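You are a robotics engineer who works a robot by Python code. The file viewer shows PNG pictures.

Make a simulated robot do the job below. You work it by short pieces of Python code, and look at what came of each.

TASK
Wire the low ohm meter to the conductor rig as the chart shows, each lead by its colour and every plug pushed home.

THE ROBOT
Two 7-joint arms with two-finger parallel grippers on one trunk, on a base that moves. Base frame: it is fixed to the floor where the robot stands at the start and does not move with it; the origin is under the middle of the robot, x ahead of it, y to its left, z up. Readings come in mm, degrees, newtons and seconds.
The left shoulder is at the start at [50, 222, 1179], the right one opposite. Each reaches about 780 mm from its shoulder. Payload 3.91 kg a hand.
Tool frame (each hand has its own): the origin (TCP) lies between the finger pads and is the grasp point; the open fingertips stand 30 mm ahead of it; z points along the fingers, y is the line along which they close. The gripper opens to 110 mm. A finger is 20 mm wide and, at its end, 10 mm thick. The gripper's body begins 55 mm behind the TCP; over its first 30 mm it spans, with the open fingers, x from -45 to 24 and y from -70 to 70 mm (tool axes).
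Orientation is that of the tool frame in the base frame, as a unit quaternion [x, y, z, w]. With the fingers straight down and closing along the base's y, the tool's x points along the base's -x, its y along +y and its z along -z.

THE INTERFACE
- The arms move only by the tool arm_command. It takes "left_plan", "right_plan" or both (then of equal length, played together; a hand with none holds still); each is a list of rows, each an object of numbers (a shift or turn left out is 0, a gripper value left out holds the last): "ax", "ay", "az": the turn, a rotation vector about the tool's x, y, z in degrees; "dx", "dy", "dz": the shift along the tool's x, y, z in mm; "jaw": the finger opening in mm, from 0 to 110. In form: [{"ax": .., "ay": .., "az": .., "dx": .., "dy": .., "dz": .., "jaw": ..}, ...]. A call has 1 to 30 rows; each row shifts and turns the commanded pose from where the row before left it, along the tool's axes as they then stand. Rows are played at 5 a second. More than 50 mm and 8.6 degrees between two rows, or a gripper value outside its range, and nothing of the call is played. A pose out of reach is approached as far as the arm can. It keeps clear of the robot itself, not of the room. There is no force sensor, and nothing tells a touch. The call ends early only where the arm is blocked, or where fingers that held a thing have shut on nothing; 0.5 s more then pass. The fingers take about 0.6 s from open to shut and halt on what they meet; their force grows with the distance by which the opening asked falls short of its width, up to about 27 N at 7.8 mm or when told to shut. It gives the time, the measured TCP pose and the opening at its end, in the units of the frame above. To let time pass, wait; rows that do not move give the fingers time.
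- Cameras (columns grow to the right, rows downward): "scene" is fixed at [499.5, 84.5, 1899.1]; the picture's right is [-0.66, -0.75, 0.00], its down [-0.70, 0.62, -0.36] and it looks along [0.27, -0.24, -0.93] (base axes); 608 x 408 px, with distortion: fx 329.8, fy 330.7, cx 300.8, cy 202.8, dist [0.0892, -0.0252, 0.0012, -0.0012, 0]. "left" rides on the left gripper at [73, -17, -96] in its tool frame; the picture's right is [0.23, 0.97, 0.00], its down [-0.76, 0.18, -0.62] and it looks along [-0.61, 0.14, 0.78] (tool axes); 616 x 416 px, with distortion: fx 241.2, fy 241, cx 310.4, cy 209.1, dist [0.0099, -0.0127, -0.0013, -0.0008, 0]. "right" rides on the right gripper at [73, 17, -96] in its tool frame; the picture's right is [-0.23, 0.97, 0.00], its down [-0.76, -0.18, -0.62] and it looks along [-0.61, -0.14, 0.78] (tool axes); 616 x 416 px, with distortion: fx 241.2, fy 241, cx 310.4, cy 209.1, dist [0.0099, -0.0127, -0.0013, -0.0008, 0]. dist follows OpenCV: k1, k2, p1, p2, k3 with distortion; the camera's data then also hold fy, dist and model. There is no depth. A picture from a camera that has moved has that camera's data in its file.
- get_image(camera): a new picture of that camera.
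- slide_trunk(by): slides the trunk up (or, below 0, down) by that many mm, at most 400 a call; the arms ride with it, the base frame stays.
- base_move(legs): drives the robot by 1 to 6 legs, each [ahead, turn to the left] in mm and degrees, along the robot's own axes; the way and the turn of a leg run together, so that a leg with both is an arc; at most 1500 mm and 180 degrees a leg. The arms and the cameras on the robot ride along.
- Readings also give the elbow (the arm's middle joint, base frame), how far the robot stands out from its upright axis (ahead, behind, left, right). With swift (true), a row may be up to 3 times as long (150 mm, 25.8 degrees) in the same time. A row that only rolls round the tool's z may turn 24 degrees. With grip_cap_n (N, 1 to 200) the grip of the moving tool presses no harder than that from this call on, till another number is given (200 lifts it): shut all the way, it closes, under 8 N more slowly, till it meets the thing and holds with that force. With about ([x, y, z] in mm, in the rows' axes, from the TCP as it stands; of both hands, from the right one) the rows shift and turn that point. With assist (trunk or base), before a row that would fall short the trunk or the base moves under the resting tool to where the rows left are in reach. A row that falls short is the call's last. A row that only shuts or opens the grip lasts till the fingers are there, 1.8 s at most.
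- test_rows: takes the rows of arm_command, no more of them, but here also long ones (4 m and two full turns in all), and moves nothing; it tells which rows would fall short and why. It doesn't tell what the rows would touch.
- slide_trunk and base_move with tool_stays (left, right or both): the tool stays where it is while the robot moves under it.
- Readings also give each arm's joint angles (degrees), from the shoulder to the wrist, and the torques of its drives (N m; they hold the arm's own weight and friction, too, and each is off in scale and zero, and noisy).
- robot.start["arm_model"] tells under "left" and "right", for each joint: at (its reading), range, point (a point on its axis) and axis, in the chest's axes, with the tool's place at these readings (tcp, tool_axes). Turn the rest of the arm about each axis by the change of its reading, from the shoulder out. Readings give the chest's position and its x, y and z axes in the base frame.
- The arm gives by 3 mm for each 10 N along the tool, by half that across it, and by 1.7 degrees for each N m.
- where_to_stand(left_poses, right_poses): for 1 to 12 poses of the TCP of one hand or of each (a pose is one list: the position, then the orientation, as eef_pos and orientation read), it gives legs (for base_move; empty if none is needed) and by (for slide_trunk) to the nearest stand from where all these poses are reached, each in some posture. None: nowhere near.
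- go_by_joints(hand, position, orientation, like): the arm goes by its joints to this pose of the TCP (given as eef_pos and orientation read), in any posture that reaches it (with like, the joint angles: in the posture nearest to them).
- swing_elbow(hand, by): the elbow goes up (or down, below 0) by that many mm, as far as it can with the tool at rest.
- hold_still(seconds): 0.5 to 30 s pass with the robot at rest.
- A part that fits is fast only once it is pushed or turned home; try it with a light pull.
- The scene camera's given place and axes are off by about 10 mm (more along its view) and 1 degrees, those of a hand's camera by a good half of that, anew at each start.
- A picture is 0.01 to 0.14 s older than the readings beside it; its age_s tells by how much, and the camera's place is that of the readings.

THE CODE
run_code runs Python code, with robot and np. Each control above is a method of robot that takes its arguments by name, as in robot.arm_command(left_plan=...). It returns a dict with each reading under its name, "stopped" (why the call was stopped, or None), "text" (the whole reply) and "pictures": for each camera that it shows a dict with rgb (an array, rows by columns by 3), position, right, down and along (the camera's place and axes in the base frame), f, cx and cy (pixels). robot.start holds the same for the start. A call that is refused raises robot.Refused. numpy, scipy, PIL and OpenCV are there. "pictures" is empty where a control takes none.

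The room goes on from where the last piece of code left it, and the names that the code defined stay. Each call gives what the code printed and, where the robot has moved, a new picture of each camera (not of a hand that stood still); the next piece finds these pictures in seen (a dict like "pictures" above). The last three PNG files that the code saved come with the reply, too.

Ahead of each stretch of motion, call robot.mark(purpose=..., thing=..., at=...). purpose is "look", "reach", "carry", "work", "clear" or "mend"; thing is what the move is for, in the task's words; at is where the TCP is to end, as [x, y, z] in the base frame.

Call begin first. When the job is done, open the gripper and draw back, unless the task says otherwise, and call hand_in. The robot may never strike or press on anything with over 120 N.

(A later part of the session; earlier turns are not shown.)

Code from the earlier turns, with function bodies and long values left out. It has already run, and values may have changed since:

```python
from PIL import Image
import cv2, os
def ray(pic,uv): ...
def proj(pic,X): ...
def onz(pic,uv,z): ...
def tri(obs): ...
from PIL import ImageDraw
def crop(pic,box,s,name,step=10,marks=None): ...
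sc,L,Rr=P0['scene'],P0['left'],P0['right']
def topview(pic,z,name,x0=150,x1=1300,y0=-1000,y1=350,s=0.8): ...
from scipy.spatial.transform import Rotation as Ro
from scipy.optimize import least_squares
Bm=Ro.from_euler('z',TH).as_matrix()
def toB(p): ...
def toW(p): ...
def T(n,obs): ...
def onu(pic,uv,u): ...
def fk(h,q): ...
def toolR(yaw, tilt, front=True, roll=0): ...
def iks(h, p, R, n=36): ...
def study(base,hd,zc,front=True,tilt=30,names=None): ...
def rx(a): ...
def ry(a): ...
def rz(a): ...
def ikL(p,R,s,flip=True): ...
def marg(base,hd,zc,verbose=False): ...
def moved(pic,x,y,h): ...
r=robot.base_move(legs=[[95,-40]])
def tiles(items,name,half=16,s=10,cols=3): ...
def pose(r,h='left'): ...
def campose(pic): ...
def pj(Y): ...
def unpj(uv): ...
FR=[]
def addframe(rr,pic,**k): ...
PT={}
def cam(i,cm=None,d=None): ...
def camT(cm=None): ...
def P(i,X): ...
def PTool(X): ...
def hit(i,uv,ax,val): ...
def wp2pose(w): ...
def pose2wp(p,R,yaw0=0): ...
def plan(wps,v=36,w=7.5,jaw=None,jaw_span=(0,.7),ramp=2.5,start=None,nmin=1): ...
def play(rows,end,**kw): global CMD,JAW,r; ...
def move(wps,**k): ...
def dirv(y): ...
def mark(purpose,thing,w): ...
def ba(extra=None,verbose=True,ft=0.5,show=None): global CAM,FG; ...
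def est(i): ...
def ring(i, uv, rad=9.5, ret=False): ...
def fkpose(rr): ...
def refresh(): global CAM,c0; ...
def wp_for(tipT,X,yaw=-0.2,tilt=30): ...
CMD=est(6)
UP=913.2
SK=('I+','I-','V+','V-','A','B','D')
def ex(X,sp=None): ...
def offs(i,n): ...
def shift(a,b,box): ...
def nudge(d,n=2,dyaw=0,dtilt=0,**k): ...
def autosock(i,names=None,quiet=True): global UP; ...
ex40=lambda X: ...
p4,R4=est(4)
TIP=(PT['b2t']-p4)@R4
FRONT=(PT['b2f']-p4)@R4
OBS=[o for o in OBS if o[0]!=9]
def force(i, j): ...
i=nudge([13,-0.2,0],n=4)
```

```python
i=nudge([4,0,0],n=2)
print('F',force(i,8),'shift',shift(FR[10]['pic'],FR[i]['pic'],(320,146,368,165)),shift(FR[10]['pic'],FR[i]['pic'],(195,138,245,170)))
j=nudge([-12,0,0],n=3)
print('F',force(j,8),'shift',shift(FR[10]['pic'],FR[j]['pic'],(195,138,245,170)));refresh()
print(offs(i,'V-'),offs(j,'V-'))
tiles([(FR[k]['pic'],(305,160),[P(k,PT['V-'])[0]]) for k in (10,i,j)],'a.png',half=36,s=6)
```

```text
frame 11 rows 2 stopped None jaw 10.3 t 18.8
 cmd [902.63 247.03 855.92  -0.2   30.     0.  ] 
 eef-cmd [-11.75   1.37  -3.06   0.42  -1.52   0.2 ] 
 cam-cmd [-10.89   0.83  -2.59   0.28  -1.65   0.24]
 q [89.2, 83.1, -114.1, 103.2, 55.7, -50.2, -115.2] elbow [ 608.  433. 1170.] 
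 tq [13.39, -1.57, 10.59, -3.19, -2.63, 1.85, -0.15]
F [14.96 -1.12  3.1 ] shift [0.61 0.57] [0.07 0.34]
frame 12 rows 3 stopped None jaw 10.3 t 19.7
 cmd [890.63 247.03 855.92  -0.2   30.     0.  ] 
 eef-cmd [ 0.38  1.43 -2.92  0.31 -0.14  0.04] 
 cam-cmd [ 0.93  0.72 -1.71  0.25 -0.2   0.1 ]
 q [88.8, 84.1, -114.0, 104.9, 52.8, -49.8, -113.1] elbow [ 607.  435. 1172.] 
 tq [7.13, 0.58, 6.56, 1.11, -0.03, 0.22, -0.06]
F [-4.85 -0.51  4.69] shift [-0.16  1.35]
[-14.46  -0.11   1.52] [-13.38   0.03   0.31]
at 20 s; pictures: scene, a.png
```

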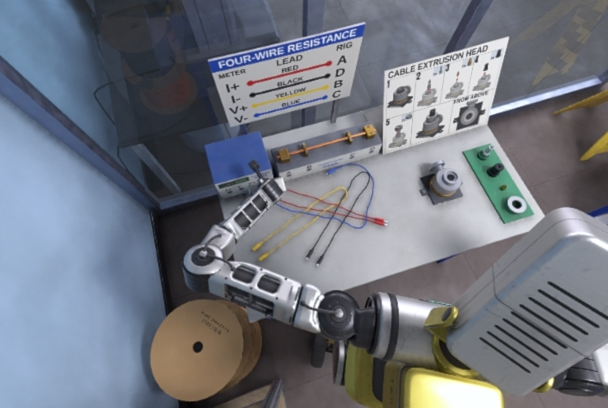

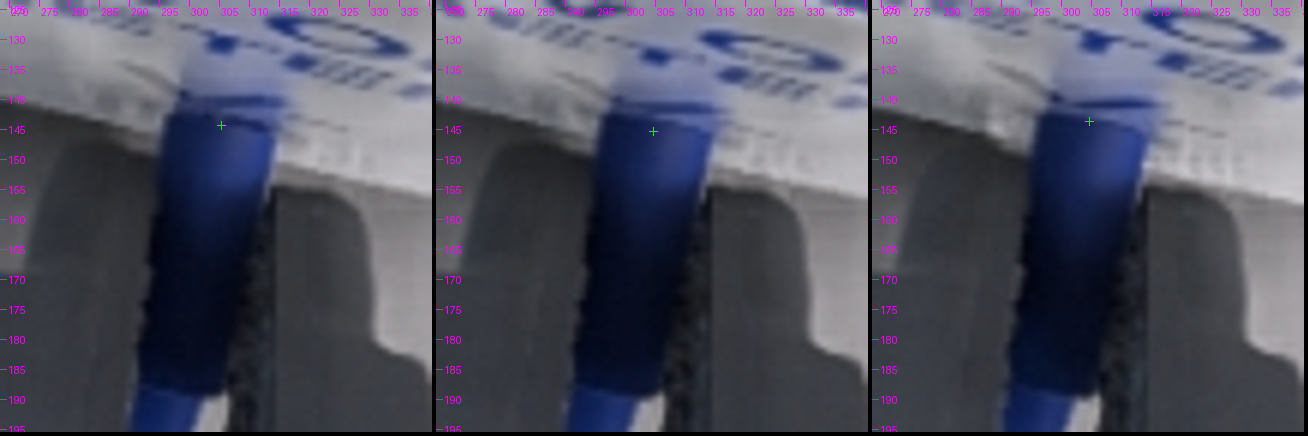

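```python
ZT=PT['b2f'][2]-6;print(ZT)
def top(i,z,name,u0=600,u1=950,v0=-250,v1=250,s=2.4,step=50):
    vs=np.arange(v1,v0,-1/s);us=np.arange(u1,u0,-1/s);V,U=np.meshgrid(vs,us);X=np.c_[U.ravel(),V.ravel(),np.full(U.size,z)]
    if isinstance(i,dict): uv=proj(dict(i,**SCAL),toW(X));rgb=i['rgb']
    else:
        c,C=cam(i);Y=(X-c)@C;uv=pj(Y);uv[(Y[:,2]<=0)|(np.hypot(Y[:,0],Y[:,1])>1.75*Y[:,2])]=-50;rgb=FR[i]['pic']['rgb']
    uv=uv.reshape(*U.shape,2).astype(np.float32);im=Image.fromarray(cv2.remap(rgb,uv[...,0],uv[...,1],cv2.INTER_CUBIC));d=ImageDraw.Draw(im)
    for u in range(int(np.ceil(u0/step))*step,int(u1),step):
        d.text((2,(u1-u)*s),str(u),fill=(255,0,255))
        for v in range(int(np.ceil(v0/step))*step,int(v1),step):
            a,b=(v1-v)*s,(u1-u)*s;d.line([a-3,b,a+3,b],fill=(255,0,255));d.line([a,b-3,a,b+3],fill=(255,0,255));d.text((a,2),str(v),fill=(255,0,255))
    im.save(name)
# recalibrate the scene camera on known points
sp_=[(PT['I+'],(229.3,191.5)),(PT['I-'],(240.7,188.2)),(PT['V+'],(252.3,185)),(PT['V-'],(263.3,181.8)),(PT['A'],(288.5,174.7)),(PT['B'],(308.8,169)),(PT['D'],(371,151)),(PT['r1f'],(385.3,211.9)),(PT['k1f'],(307.3,257.3)),(PT['k2f'],(317.3,263.8)),(PT['b2f'],(330.7,182.2)),(PT['corner'],(249.3,320.8))]
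def scal(x):
    R=Ro.from_rotvec(x[3:]).as_matrix();return dict(position=sc['position']+x[:3],**{k:R@sc[k] for k in('right','down','along')})
s=least_squares(lambda x:np.r_[(proj(dict(sc,**scal(x)),toW([a for a,b in sp_]))-[b for a,b in sp_]).ravel()/.4,x[:3]/20,x[3:]/.02],np.zeros(6));SCAL=scal(s.x);print(s.x,(s.fun[:-6]*.4).round(1))
print('C',onu(dict(sc,**SCAL),(351,157),911.8))
top(seen['scene'],ZT+3,'a.png',u0=550,v0=-350,v1=420,s=1.6)
top(12,ZT+4,'b.png',u0=720,u1=930,v0=-180,v1=100,s=4,step=20)
```

```text
820.1253554979029
[-3.74 -6.92  4.74 -0.    0.   -0.01] [ 0.1 -0.   0.2  0.  -0.1  0.   0.1  0.  -0.2  0.  -0.1 -0.1  0.1  0.2
  0.   0.3 -0.1 -0.1 -0.2 -0.5  0.  -0.3  0.1  0.4]
C [911.8  -75.48 858.  ]
at 20 s; pictures: a.png, b.png
```

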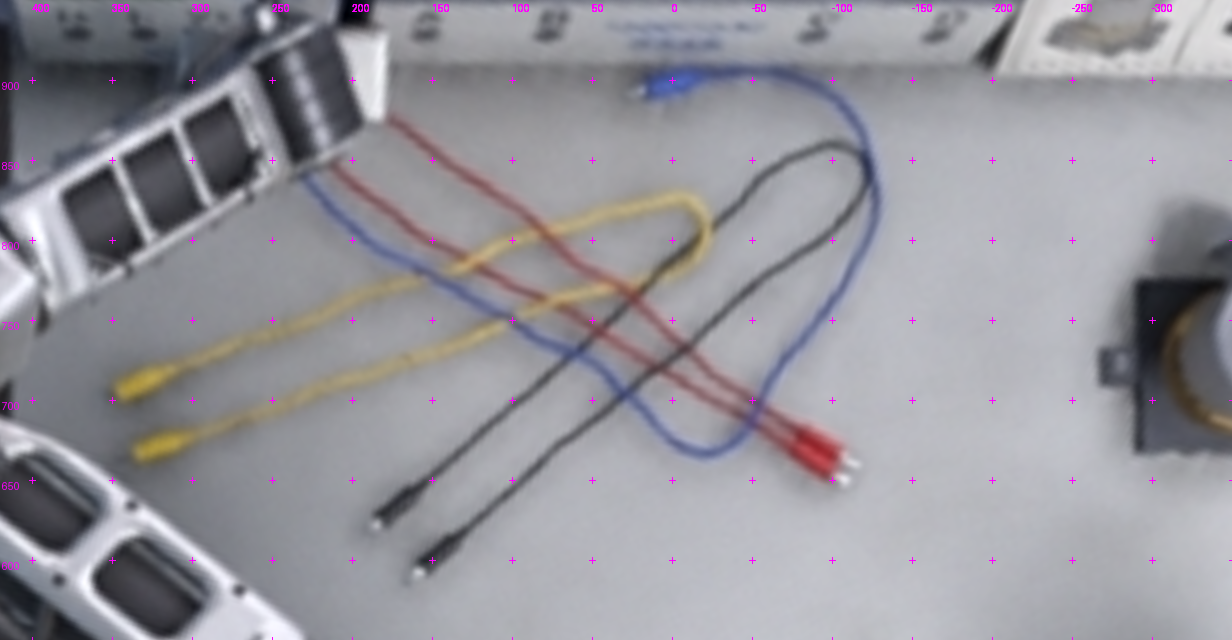

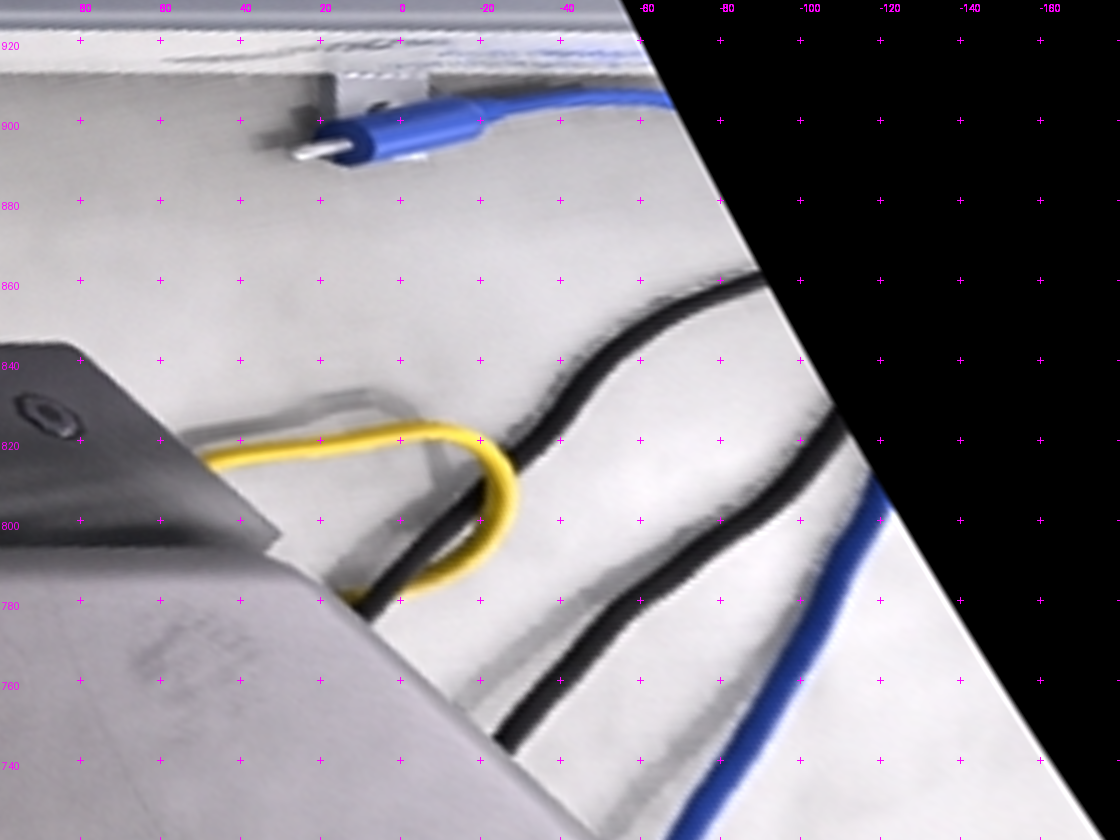

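```python
def release(thing,relax=1.5):
    w=pose2wp(*CMD);mark('clear',thing,w+[-10,0,40,0,0,0]);w[0]+=relax
    rows,end=plan([w]);rows[-1]['jaw']=24.
    global CMD_
    return play(rows+[dict(jaw=24.)],end)
release('blue plug in meter V-')
w0=pose2wp(*CMD)[:5]
mark('reach','blue lead cable, to draw its plug from the rig',[880,-110,821,40,30])
rows,end=plan([w0+[-12,0,50,0,0],[835,150,915,8,30],[850,-110,900,38,30],[868,-120,848,40,30]],jaw=16,jaw_span=(.5,.8))
t=robot.test_rows(left_plan=rows)['text'];print(t)
if t.startswith('every'):
    i=play(rows,end);refresh()
    top(i,ZT+2,'b.png',u0=790,u1=930,v0=-180,v1=40,s=5,step=20)
```

```text
frame 13 rows 2 stopped None jaw 24.3 t 21.1
 cmd [892.13 247.03 855.92  -0.2   30.     0.  ] 
 eef-cmd [-2.27 -0.17 -1.12  0.31 -0.14  0.04] 
 cam-cmd [-1.3  -0.26 -0.81  0.11 -0.11  0.  ]
 q [88.8, 83.9, -113.8, 104.8, 52.9, -49.9, -113.0] elbow [ 609.  438. 1171.] 
 tq [7.7, 0.07, 5.76, 0.04, -0.21, 0.08, -0.12]
every row is in reach
frame 14 rows 14 stopped None jaw 16.3 t 24.4
 cmd [ 868. -120.  848.   40.   30.    0.] 
 eef-cmd [-0.51 -0.05 -1.02  0.37 -0.34  0.3 ] 
 cam-cmd [-0.41  0.28 -0.13  0.1  -0.38  0.29]
 q [81.3, 5.7, -105.2, 49.7, 66.6, -85.4, -61.8] elbow [ 689.   68. 1129.] 
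 tq [16.75, -0.25, 3.97, -0.74, -0.55, -0.19, -0.12]
at 24 s; pictures: scene, left, b.png
```

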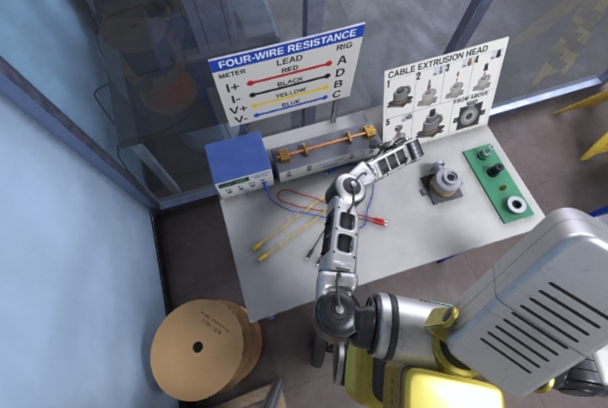

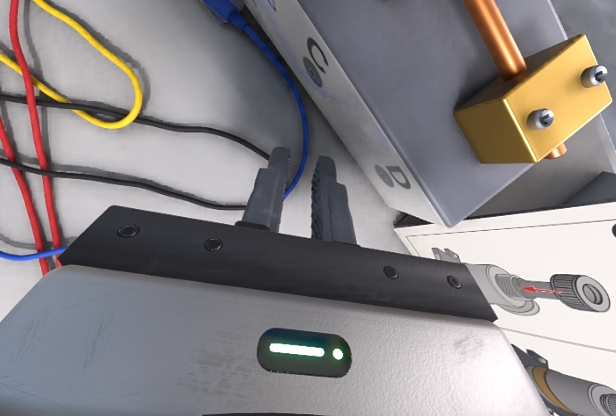

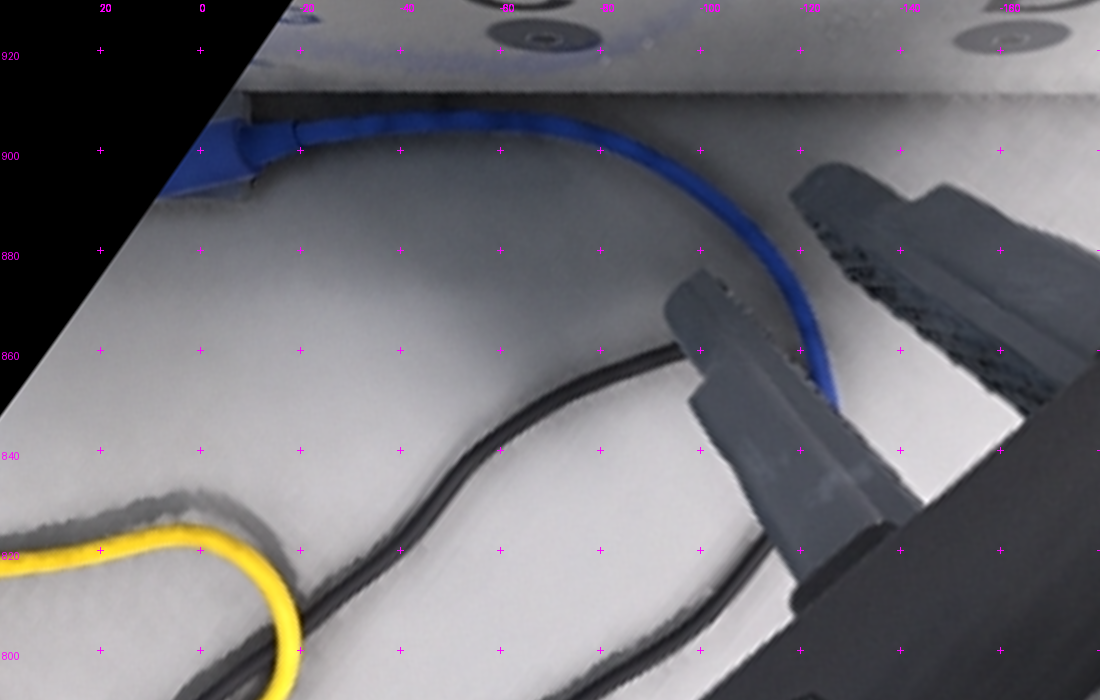

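```python
PT['C']=np.array([911.8,-76.5,859.1]);SK=SK+('C',)
print(autosock(14,('C','D'),quiet=False))
OBS+=[o for o in OBS if o[1]=='C']
def ex2(X):
    o=ex(X,40);a,d=X['A'],X['D']
    for n in 'BC': o.append((X[n][0]-(a[0]+(d[0]-a[0])*(X[n][1]-a[1])/(d[1]-a[1])))/.05)
    o.append(((a[1]-X['B'][1])-(X['C'][1]-d[1]))/.2)
    return o
ba(ex2,show=SK+('b2f',));ZT=PT['b2f'][2]-6;print(ZT,pose2wp(*est(14)))
p4,R4=est(4);TIP0=(PT['b2t']-p4)@R4;FRONT0=(PT['b2f']-p4)@R4
CMD=est(14)
i=move([[877,-114.5,ZT+12,38,25],[879,-113.5,ZT+.5,38,24]],v=12);refresh();print(pose2wp(*est(i)))
crop(FR[i]['pic'],(240,110,370,240),7,'a.png',step=10)
```

```text
C True ring [312.3   72.22] [911.8  -76.56 857.93] r 9.12 n 72 mad 0.1
D True ring [383.64 175.84] [ 910.93 -151.29  860.04] r 9.02 n 47 mad 0.07
['C', 'D']
cam [  2.76   6.59 -12.83  -0.54  -0.31  -0.35] +- [0.5  0.21 0.85 0.11 0.06 0.06] fg [ 0.77  9.85 29.82] [0.16 0.13 0.61] rms 0.15 cost 46.6 dof 100
tool res 0.6
A [912.62 158.59 858.91] [0.33 0.3  0.86]
B [912.33  83.53 858.93] [0.29 0.32 0.86]
C [911.68 -76.79 858.91] [0.37 0.39 0.86]
D [ 911.38 -151.81  858.89] [0.45 0.39 0.86]
I+ [913.17 368.72 858.94] [0.45 0.31 0.86]
I- [913.06 328.7  858.92] [0.4  0.31 0.86]
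V+ [912.94 288.69 858.91] [0.37 0.3  0.86]
V- [912.83 248.68 858.9 ] [0.35 0.3  0.86]
b2f [854.79  18.61 825.96] [0.35 0.34 0.99]
d 6 [-0.1  -0.22 -0.47  0.01  0.03 -0.03]
d 7 [ 0.29  0.19  0.03 -0.01 -0.01  0.  ]
d 8 [-0.24 -0.01 -0.31 -0.03  0.01 -0.01]
d 14 [ 0.06 -0.09  0.16  0.   -0.01 -0.01]
819.9568726408971 [ 867.64 -119.95  847.16   40.23   29.64    0.3 ]
frame 15 rows 5 stopped None jaw 16.3 t 25.7
 cmd [ 879.   -113.5   820.46   38.     24.      0.  ] 
 eef-cmd [ 0.67  0.6   1.28  0.06  0.18 -0.19] 
 cam-cmd [ 1.02  0.69  1.2  -0.01  0.04 -0.13]
 q [78.5, 7.9, -103.0, 46.5, 68.0, -79.3, -68.2] elbow [ 690.   83. 1117.] 
 tq [17.49, -0.39, 3.7, -0.36, -0.47, -0.13, -0.07]
[ 879.69 -113.13  821.35   38.03   24.11   -0.16]
at 26 s; pictures: scene, left, a.png
```

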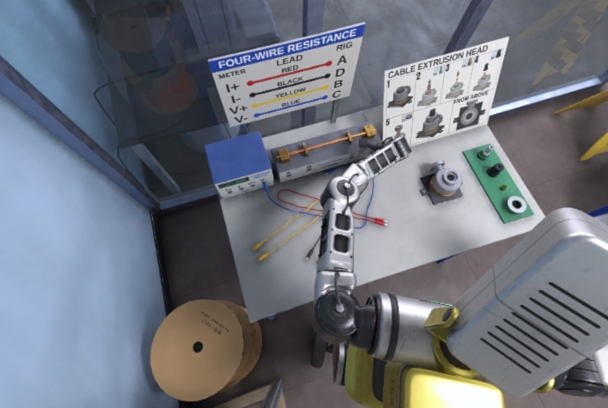

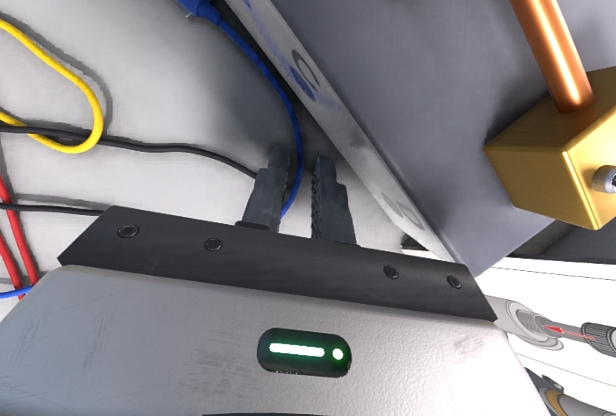

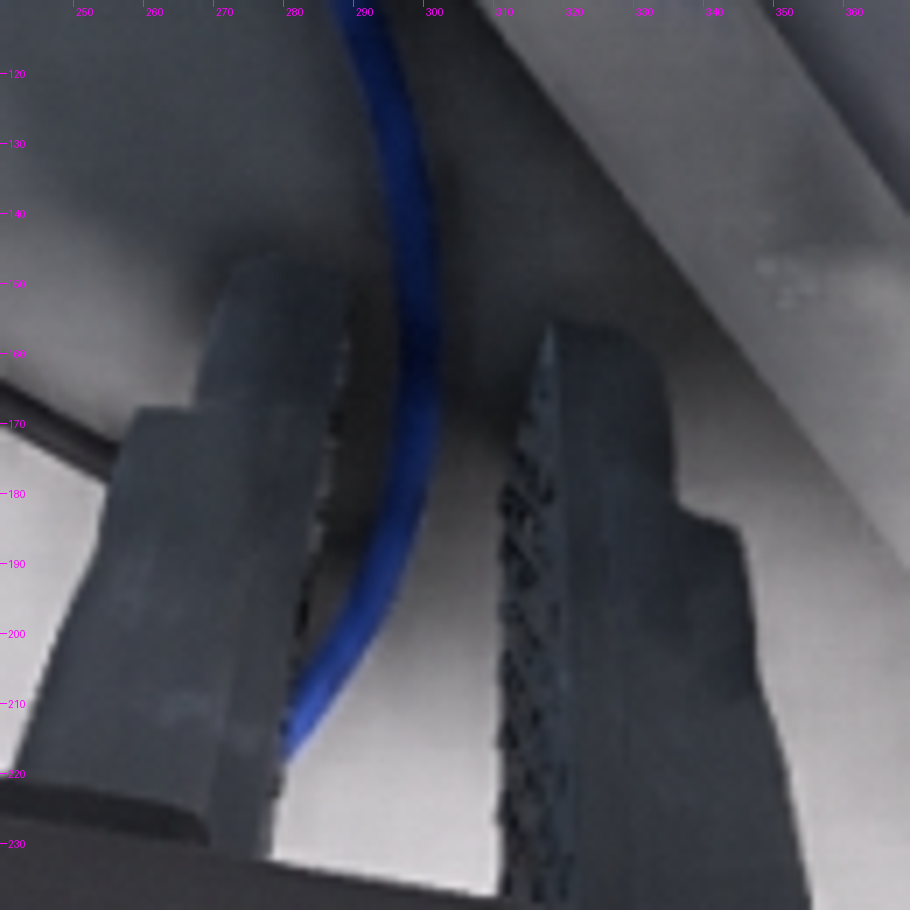

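```python
w=pose2wp(*CMD);w[2]-=1.0
rows,end=plan([w]);i=play(rows+[dict(jaw=0.)],end,grip_cap_n=12)
if r['left_gripper_width']>1:
    mark('work','draw blue lead plug away from the rig',[748,-50,ZT+20,15,28])
    i=move([[868,-116,ZT+22,36,25],[800,-90,ZT+22,24,27],[748,-50,ZT+18,15,28]],v=22);refresh()
    top(i,ZT+4,'b.png',u0=720,u1=930,v0=-140,v1=100,s=4.5,step=20)
```

```text
frame 16 rows 2 stopped None jaw 2.7 t 26.8
 cmd [ 879.   -113.5   819.46   38.     24.      0.  ] 
 eef-cmd [ 0.42 -0.06  0.98  0.06  0.18 -0.19] 
 cam-cmd [ 1.21 -0.55  1.32  0.01  0.07 -0.28]
 q [78.4, 7.9, -103.0, 46.5, 67.9, -79.2, -68.2] elbow [ 690.   83. 1117.] 
 tq [17.15, 0.2, 3.86, -0.38, -0.37, -0.19, -0.1]
frame 17 rows 9 stopped None jaw 3.0 t 29.1
 cmd [748.   -50.   837.96  15.    28.     0.  ] 
 eef-cmd [-0.54 -0.82  0.16 -0.16  0.   -0.2 ] 
 cam-cmd [ 0.49 -1.62 -0.79 -0.27 -0.09 -0.11]
 q [85.6, 28.2, -112.9, 105.7, 55.5, -83.9, -50.6] elbow [ 721.  185. 1150.] 
 tq [12.97, 0.75, 5.49, 0.21, -0.42, -0.53, -0.09]
at 29 s; pictures: scene, left, b.png
```

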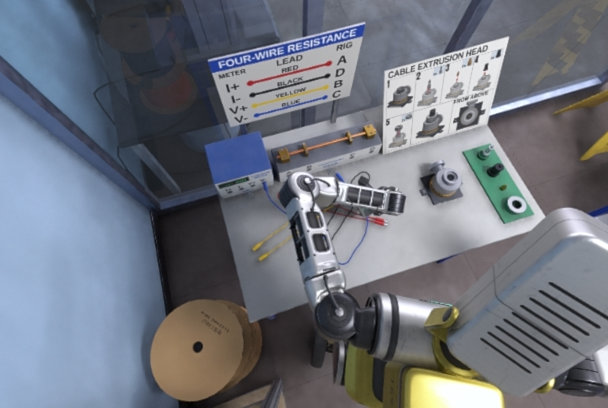

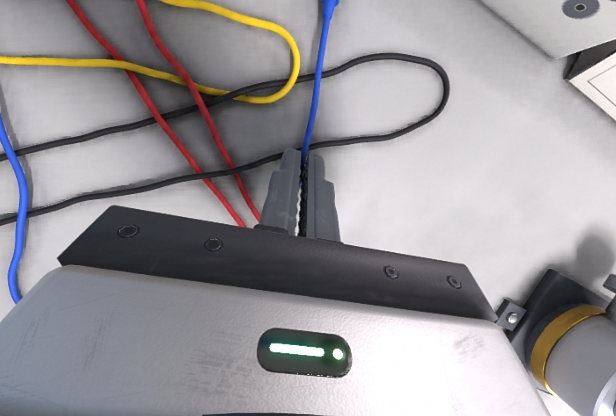

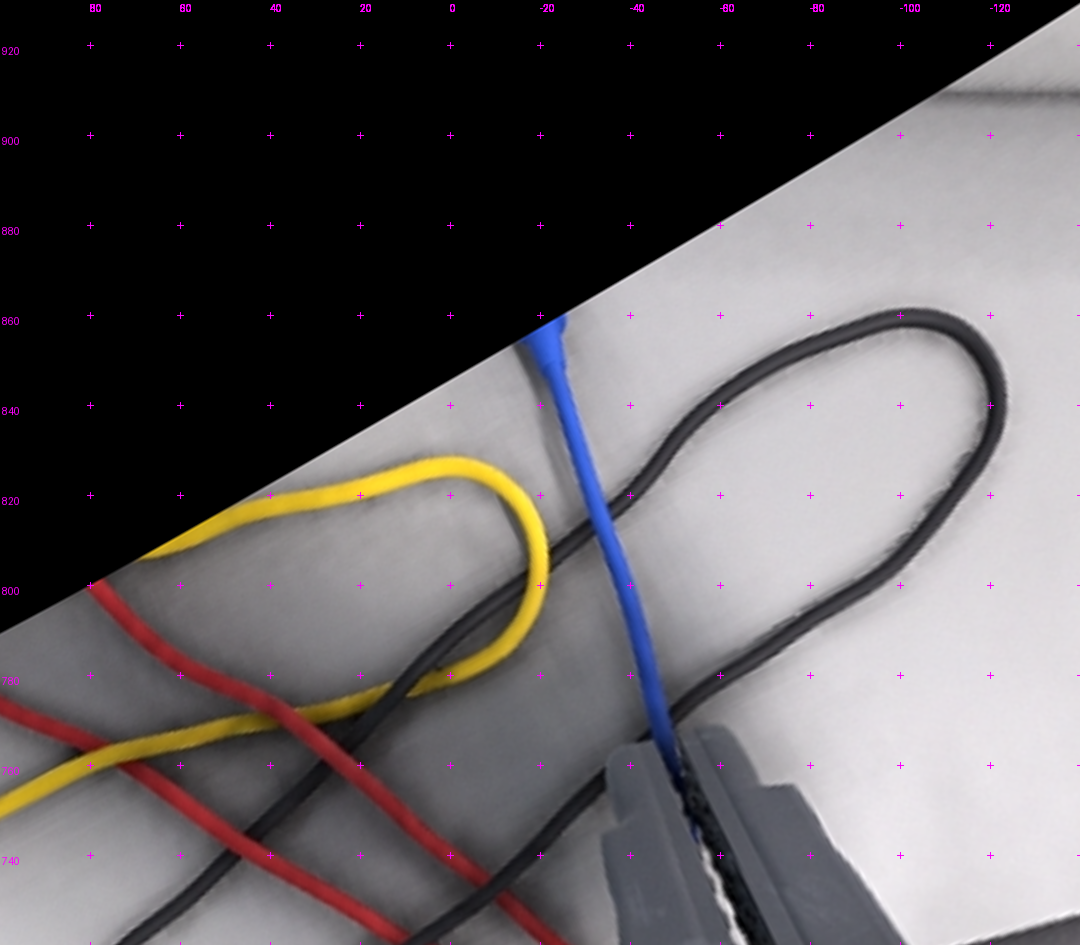

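```python
w=pose2wp(*CMD);w[2]-=8
rows,end=plan([w]);play(rows+[dict(jaw=22.)],end,grip_cap_n=200)
mark('reach','second blue lead plug',[862,-20,ZT+1.4,15,30])
i=move([[760,-47,860,15,30],[856,-21,848,15,30]],v=30);refresh()
top(i,ZT+6,'b.png',u0=815,u1=920,v0=-70,v1=40,s=9,step=10)
```

```text
frame 18 rows 2 stopped None jaw 21.7 t 29.8
 cmd [748.   -50.   829.96  15.    28.     0.  ] 
 eef-cmd [ 1.31 -0.6  -0.01  0.02  0.36 -0.45] 
 cam-cmd [ 1.34 -0.39  0.54 -0.22  0.2  -0.38]
 q [84.6, 27.9, -113.4, 105.1, 54.1, -83.4, -49.9] elbow [ 721.  182. 1145.] 
 tq [13.86, 0.36, 5.45, 0.35, -0.41, -0.31, -0.09]
frame 19 rows 6 stopped None jaw 21.7 t 31.7
 cmd [856. -21. 848.  15.  30.   0.] 
 eef-cmd [-0.29  2.09  0.42 -0.13  0.03 -0.4 ] 
 cam-cmd [-0.32  1.13  1.94 -0.22 -0.02 -0.28]
 q [87.5, 34.7, -112.4, 92.4, 56.1, -74.8, -67.9] elbow [ 722.  214. 1162.] 
 tq [15.06, -0.47, 5.29, -0.3, -0.51, -0.29, -0.11]
at 32 s; pictures: scene, left, b.png
```

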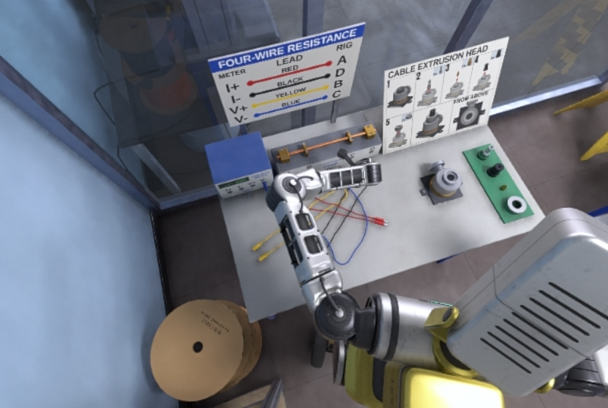

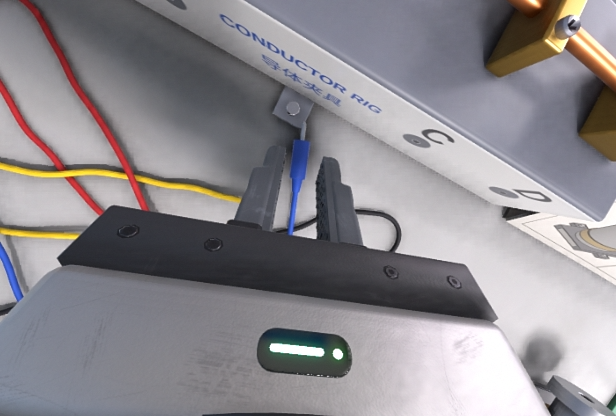

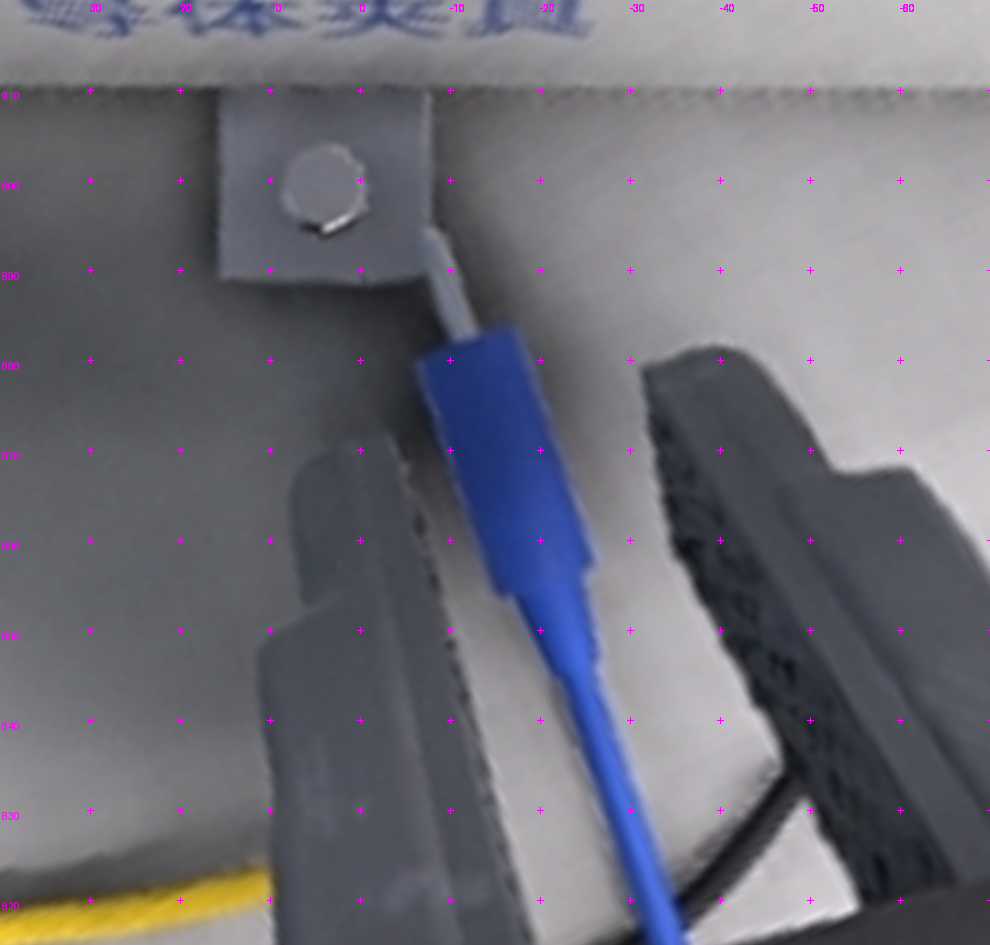

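```python
def upd(i,names=None):
    global ZT,TIP0,FRONT0
    refresh();s=autosock(i,names) if names!=() else []
    if s: ba(ex2,verbose=False)
    ZT=PT['b2f'][2]-6;p4,R4=est(4);TIP0=(PT['b2t']-p4)@R4;FRONT0=(PT['b2f']-p4)@R4
    print('frame',i,'sockets',s,'est',pose2wp(*est(i)),'d',FR[i].get('d'),'ZT',round(ZT,2))
def inhand(g,uvt,uvf):
    p,R=est(g);return (hit(g,uvt,2,ZT+6)-p)@R,(hit(g,uvf,2,ZT+6)-p)@R
def pick(front,yaw,i0,tilt=30,jaw=22,back=22):
    global CMD
    CMD=est(i0);g=np.r_[front[:2],ZT+.5]-back*dirv(yaw)
    rows,end=plan([[*(g+[0,0,14]),yaw,tilt],[*g,yaw,tilt]],v=14,jaw=jaw,jaw_span=(0,.3))
    return play(rows+[dict(),dict(jaw=0.)],end)
uv=P(19,[[882,-12.2,ZT+6]])[0];upd(19,('C','D'));f=hit(19,uv,2,ZT+6);print(f)
G=pick(f,17.7,19);upd(G,('C','D'))
if 9<r['left_gripper_width']<11.5:
    mark('carry','blue lead plug to rig C',wp_for(FRONT0,PT['C']))
    CMD=est(G);w0=pose2wp(*CMD)[:5];w=wp_for(TIP0,PT['C']-[7,0,0])
    i=move([w0+[-4,-2,28,0,0],w-[22,0,0,0,0],w],v=22);upd(i)
    tiles([(FR[k]['pic'],(305,150),PTool([TIP0,FRONT0])) for k in (G,i)],'a.png',half=48,s=6,cols=2)
```

```text
frame 19 sockets ['C', 'D'] est [856.16 -20.01 849.03  14.82  30.01  -0.33] d [ 0.25 -0.13  0.04  0.01 -0.    0.  ] ZT 819.95
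[882.31 -12.31 825.95]
frame 20 rows 6 stopped None jaw 10.2 t 33.3
 cmd [861.35 -19.   820.45  17.7   30.     0.  ] 
 eef-cmd [-1.29 -0.17 -0.91  0.16  0.18  0.11] 
 cam-cmd [ 0.97  0.02 -0.99  0.06  0.09  0.15]
 q [83.8, 32.1, -112.8, 87.1, 54.9, -73.7, -65.7] elbow [ 722.  208. 1141.] 
 tq [15.13, 0.9, 4.91, -0.06, -0.44, -0.28, -0.1]
frame 20 sockets ['C'] est [861.11 -19.43 819.7   17.81  30.14   0.13] d [ 0.05 -0.15  0.1  -0.   -0.   -0.  ] ZT 819.91
frame 21 rows 6 stopped None jaw 10.2 t 34.9
 cmd [868.84 -76.8  853.52  -0.2   30.     0.  ] 
 eef-cmd [ 0.14  0.39 -1.51 -0.02 -0.06 -0.34] 
 cam-cmd [ 0.01  0.24 -0.41 -0.16  0.02 -0.18]
 q [88.8, 28.9, -112.9, 85.5, 58.1, -66.8, -82.2] elbow [ 722.  189. 1166.] 
 tq [15.05, -0.14, 5.89, -0.72, -0.57, -0.12, -0.05]
frame 21 sockets ['B', 'D', 'C'] est [869.55 -76.25 853.31  -0.33  29.97  -0.26] d [ 0.45  0.2  -0.36 -0.    0.   -0.04] ZT 819.86
at 35 s; pictures: scene, left, a.png
```

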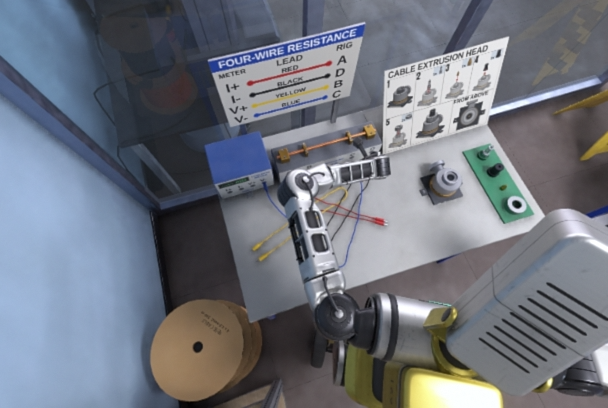

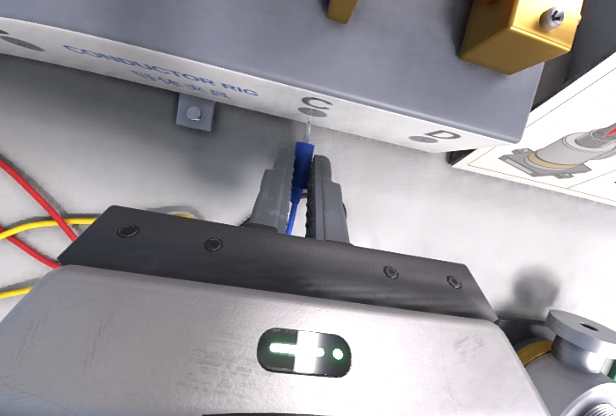

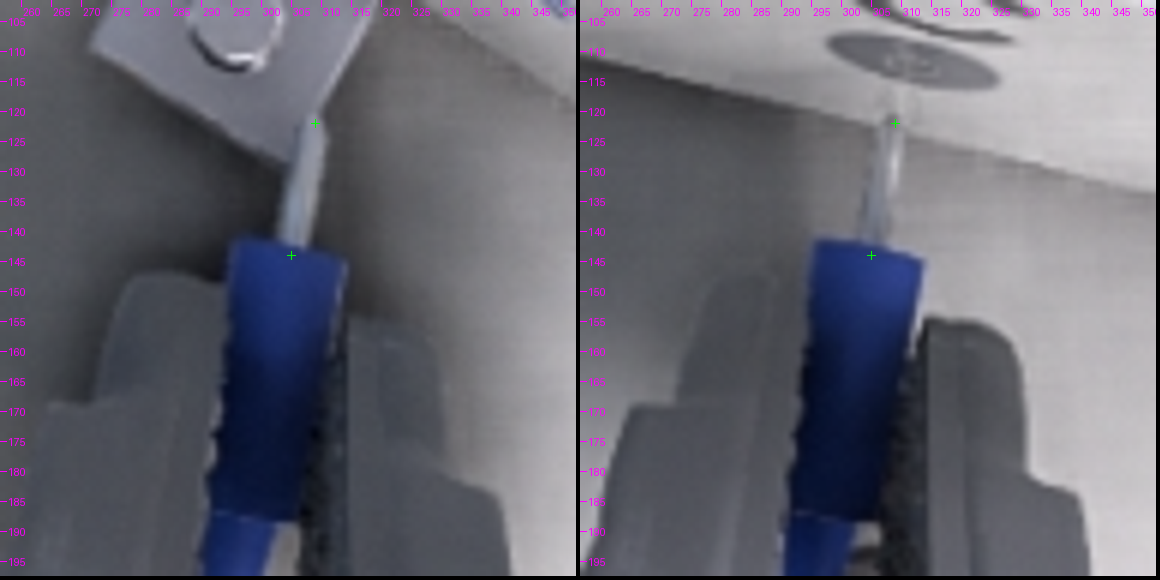

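```python
def enter(i,n,thing,depth=6):
    global FREE,LEFT
    FREE=i;o=offs(i,n);print('TIP',TIP,'socket-tip',o)
    mark('work',thing,wp_for(FRONT,PT[n]))
    w=pose2wp(*CMD);a=w.copy();a[:3]+=o-[3.5,0,0];b=w.copy();b[:3]+=o-[1.5,0,0];c=w.copy();c[:3]+=o+[depth,0,0]
    j=move([a,b,c],v=5,ramp=1.5);upd(j,());LEFT=np.linalg.norm(TIP-FRONT)-depth
    print('socket-tip',offs(j,n),'F',force(j,i),'plug shift',shift(FR[i]['pic'],FR[j]['pic'],(292,180,305,195)))
    tiles([(FR[k]['pic'],(305,150),[P(k,PT[n])[0],*PTool([FRONT])]) for k in (i,j)],'a.png',half=48,s=6,cols=2)
    return j
def home(n,over=9,pull=1.7):
    j=nudge([LEFT+over,0,0.4],n=4);upd(j,());print('socket-tip',offs(j,n),'F',force(j,FREE))
    k=nudge([-over-pull,0,-.4],n=3);upd(k,());print('socket-tip',offs(k,n),'F',force(k,FREE))
    tiles([(FR[q]['pic'],(305,155),[P(q,PT[n])[0]]) for q in (j,k)],'b.png',half=40,s=7,cols=2)
TIP,FRONT=inhand(G,(308.4,120.5),(304.9,142.8))
j=enter(21,'C','push blue plug into rig C')
```

```text
TIP [24.51 -1.05 42.86] socket-tip [ 5.53 -1.26 -0.62]
frame 22 rows 4 stopped None jaw 10.2 t 35.9
 cmd [880.37 -78.06 852.9   -0.2   30.     0.  ] 
 eef-cmd [-4.02  0.18  0.27  0.15 -0.46 -0.23] 
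 cam-cmd [-5.31  0.97  0.51  0.06 -0.38 -0.17]
 q [88.5, 28.3, -112.5, 83.0, 59.2, -66.2, -84.2] elbow [ 723.  186. 1162.] 
 tq [17.22, 1.1, 6.4, -1.9, -1.62, 0.39, -0.14]
frame 22 sockets [] est [876.33 -77.62 854.22  -0.1   29.58  -0.2 ] d None ZT 819.86
socket-tip [-1.28 -0.03 -1.29] F [ 5.53 -2.66 -0.18] plug shift [1.1  0.34]
at 36 s; pictures: scene, left, a.png
```

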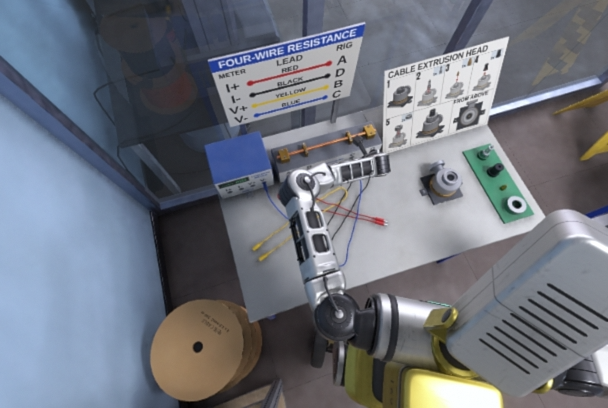

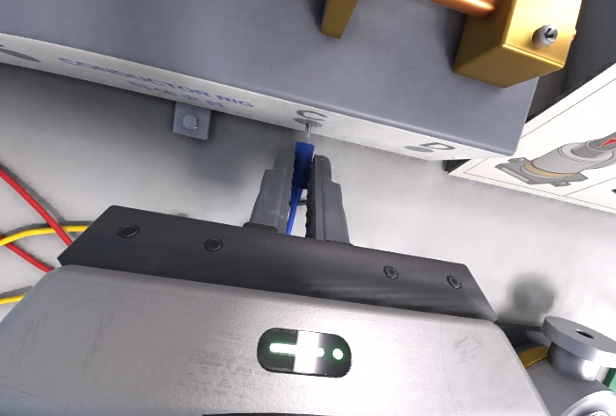

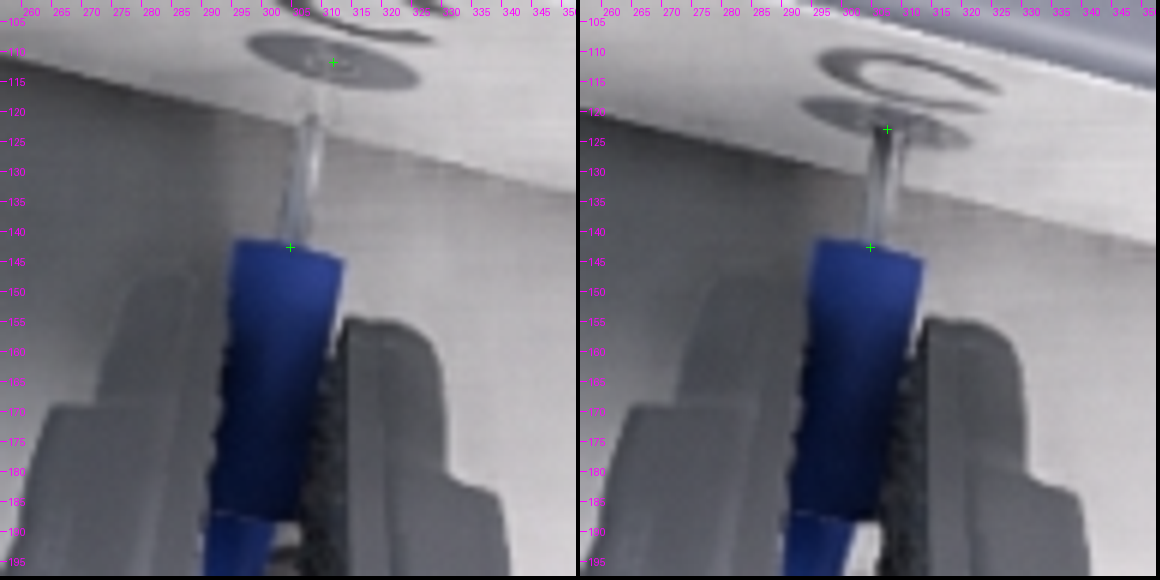

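```python
UP=PT['B'][0];qb=ring(22,P(22,PT['B'])[0]);UP=PT['D'][0];qd=ring(22,P(22,PT['D'])[0]);UP=PT['C'][0];qc=ring(22,P(22,PT['C'])[0])
upd(22);TIP,FRONT=inhand(G,(308.4,120.5),(304.9,142.8));print(offs(21,'C'),offs(22,'C'))
tiles([(FR[22]['pic'],q,[q]) for q in (qb,qc,qd)],'a.png',half=22,s=10)
for k in (8,9,10,11,12,13):
    p,R=est(k);print(k,PT['V-']-(p+R@TIP0),PT['V-']-(p+R@FRONT0))
```

```text
ring [16.94 54.4 ] [912.15  85.04 859.03] r 9.03 n 49 mad 0.12
ring [418.2  148.82] [ 911.08 -150.49  861.85] r 8.78 n 70 mad 0.13
ring [307.29 122.17] [911.41 -76.07 861.  ] r 8.75 n 68 mad 0.19
C False ring [307.29 122.17] [911.41 -76.07 861.  ] r 8.75 n 68 mad 0.19
frame 22 sockets ['B', 'D'] est [876.2  -77.82 853.36  -0.15  29.56  -0.24] d [-0.12 -0.17 -0.86 -0.04  0.02 -0.06] ZT 819.82
[ 5.58 -1.31 -0.77] [-1.11  0.19 -0.37]
8 [ 2.21 -0.38 -0.6 ] [15.68 -0.2  -0.62]
9 [-4.94 -0.23 -0.1 ] [ 8.54 -0.05 -0.2 ]
10 [-14.09  -0.24   1.41] [-0.62 -0.02  1.17]
11 [-14.73   0.06   1.35] [-1.26  0.27  1.  ]
12 [-13.65   0.2    0.13] [-0.17  0.39  0.13]
13 [-13.47   1.52  -1.31] [ 0.01  1.7  -1.31]
at 36 s; pictures: a.png
```

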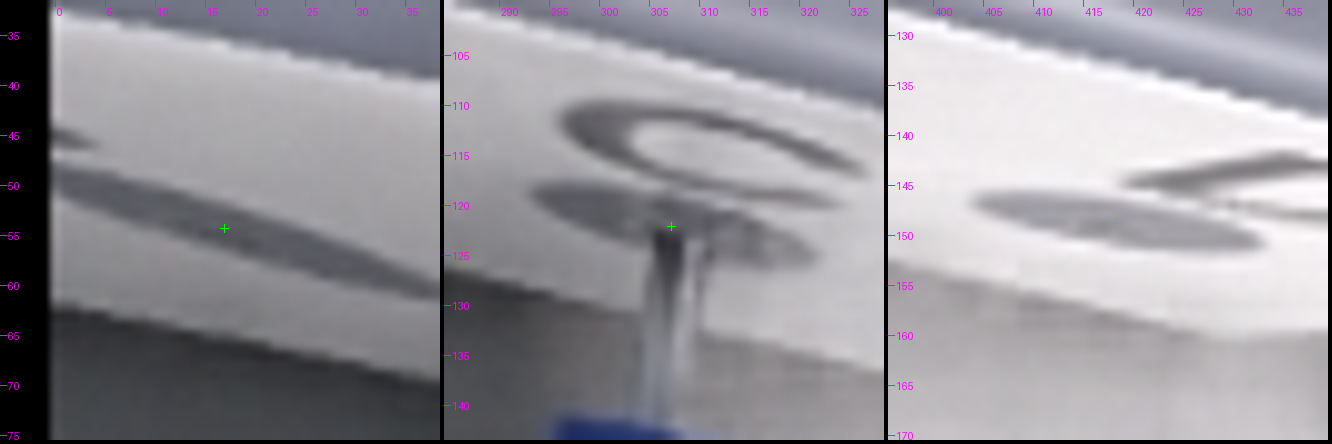

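```python
def strip(i,n):
    # view in the pin's horizontal plane, centred on the socket axis
    s=24;vs=np.arange(11,-11,-1/s);us=np.arange(6,-26,-1/s);V,U=np.meshgrid(vs,us)
    uv=P(i,PT[n]+np.c_[U.ravel(),V.ravel(),0*U.ravel()]).reshape(*U.shape,2).astype(np.float32)
    im=cv2.remap(FR[i]['pic']['rgb'],uv[...,0],uv[...,1],cv2.INTER_CUBIC).astype(float);im=np.clip((im-40)*1.5,0,255).astype(np.uint8)
    for v in (-9,-6,-2,0,2,6,9): im[::6,int((11-v)*s)]=(255,0,0)
    return im
Image.fromarray(np.hstack([strip(21,'C'),strip(22,'C')])).save('a.png')
Image.fromarray(np.hstack([strip(8,'V-'),strip(9,'V-')])).save('b.png')
for k in (19,20,21,22): print(FR[k]['r']['left_joint torques'])
```

```text
[15.06, -0.47, 5.29, -0.3, -0.51, -0.29, -0.11]
[15.13, 0.9, 4.91, -0.06, -0.44, -0.28, -0.1]
[15.05, -0.14, 5.89, -0.72, -0.57, -0.12, -0.05]
[17.22, 1.1, 6.4, -1.9, -1.62, 0.39, -0.14]
at 36 s; pictures: a.png, b.png
```

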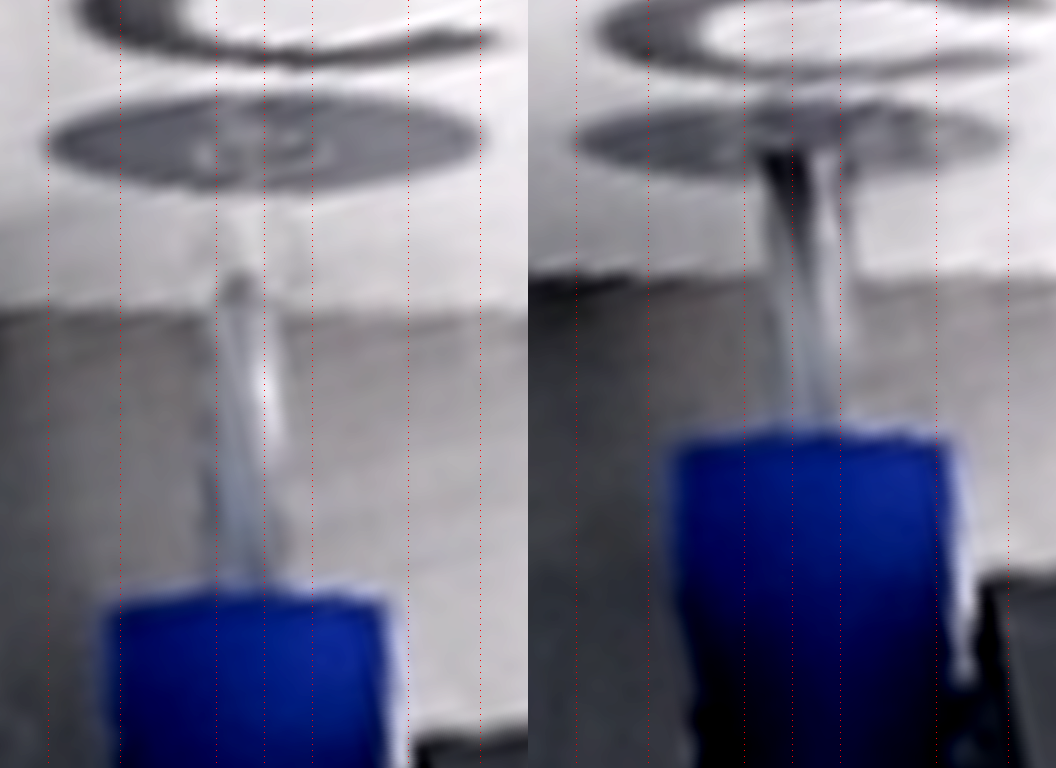

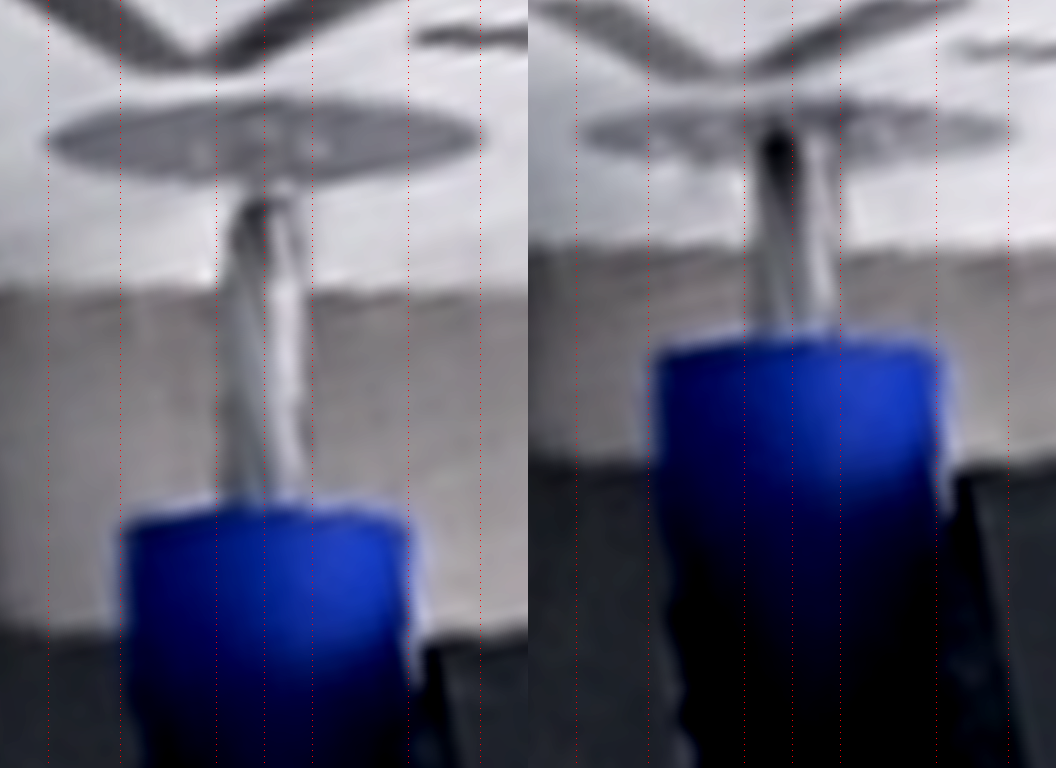

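```python
def steps(ds,**kw):
    rows=[];e=CMD
    for d in ds:
        w=pose2wp(*e);w[:3]+=d;rw,e=plan([w],start=e,v=50,ramp=1);rows+=rw
    return play(rows,e,**kw)
j=steps([[-3.5,.5,0],[0,.6,-.2],[3.5,0,0]]);upd(j)
print('socket-tip',offs(j,'C'),'F',force(j,21))
Image.fromarray(np.hstack([strip(22,'C'),strip(j,'C')])).save('a.png')
```

```text
frame 23 rows 3 stopped None jaw 10.2 t 36.8
 cmd [880.37 -76.96 852.7   -0.2   30.     0.  ] 
 eef-cmd [-3.77 -0.63  0.49 -0.14 -0.29 -0.36] 
 cam-cmd [-2.59 -0.95 -0.08 -0.11 -0.34 -0.35]
 q [88.4, 28.5, -112.5, 83.2, 59.1, -66.0, -84.2] elbow [ 725.  186. 1163.] 
 tq [16.38, 1.98, 5.63, -2.55, -1.6, 0.06, -0.15]
B False ring [16.68 55.4 ] [912.15  79.84 863.33] r 8.61 n 49 mad 0.1
D False ring [418.3  148.95] [ 911.19 -149.54  863.66] r 8.63 n 70 mad 0.11
C False ring [307.34 122.61] [911.49 -76.11 863.46] r 8.66 n 68 mad 0.18
frame 23 sockets [] est [877.18 -77.64 853.7   -0.32  29.69  -0.35] d None ZT 819.82
socket-tip [-2.08  0.11 -0.79] F [ 6.72 -1.26 -1.77]
at 37 s; pictures: scene, a.png
```

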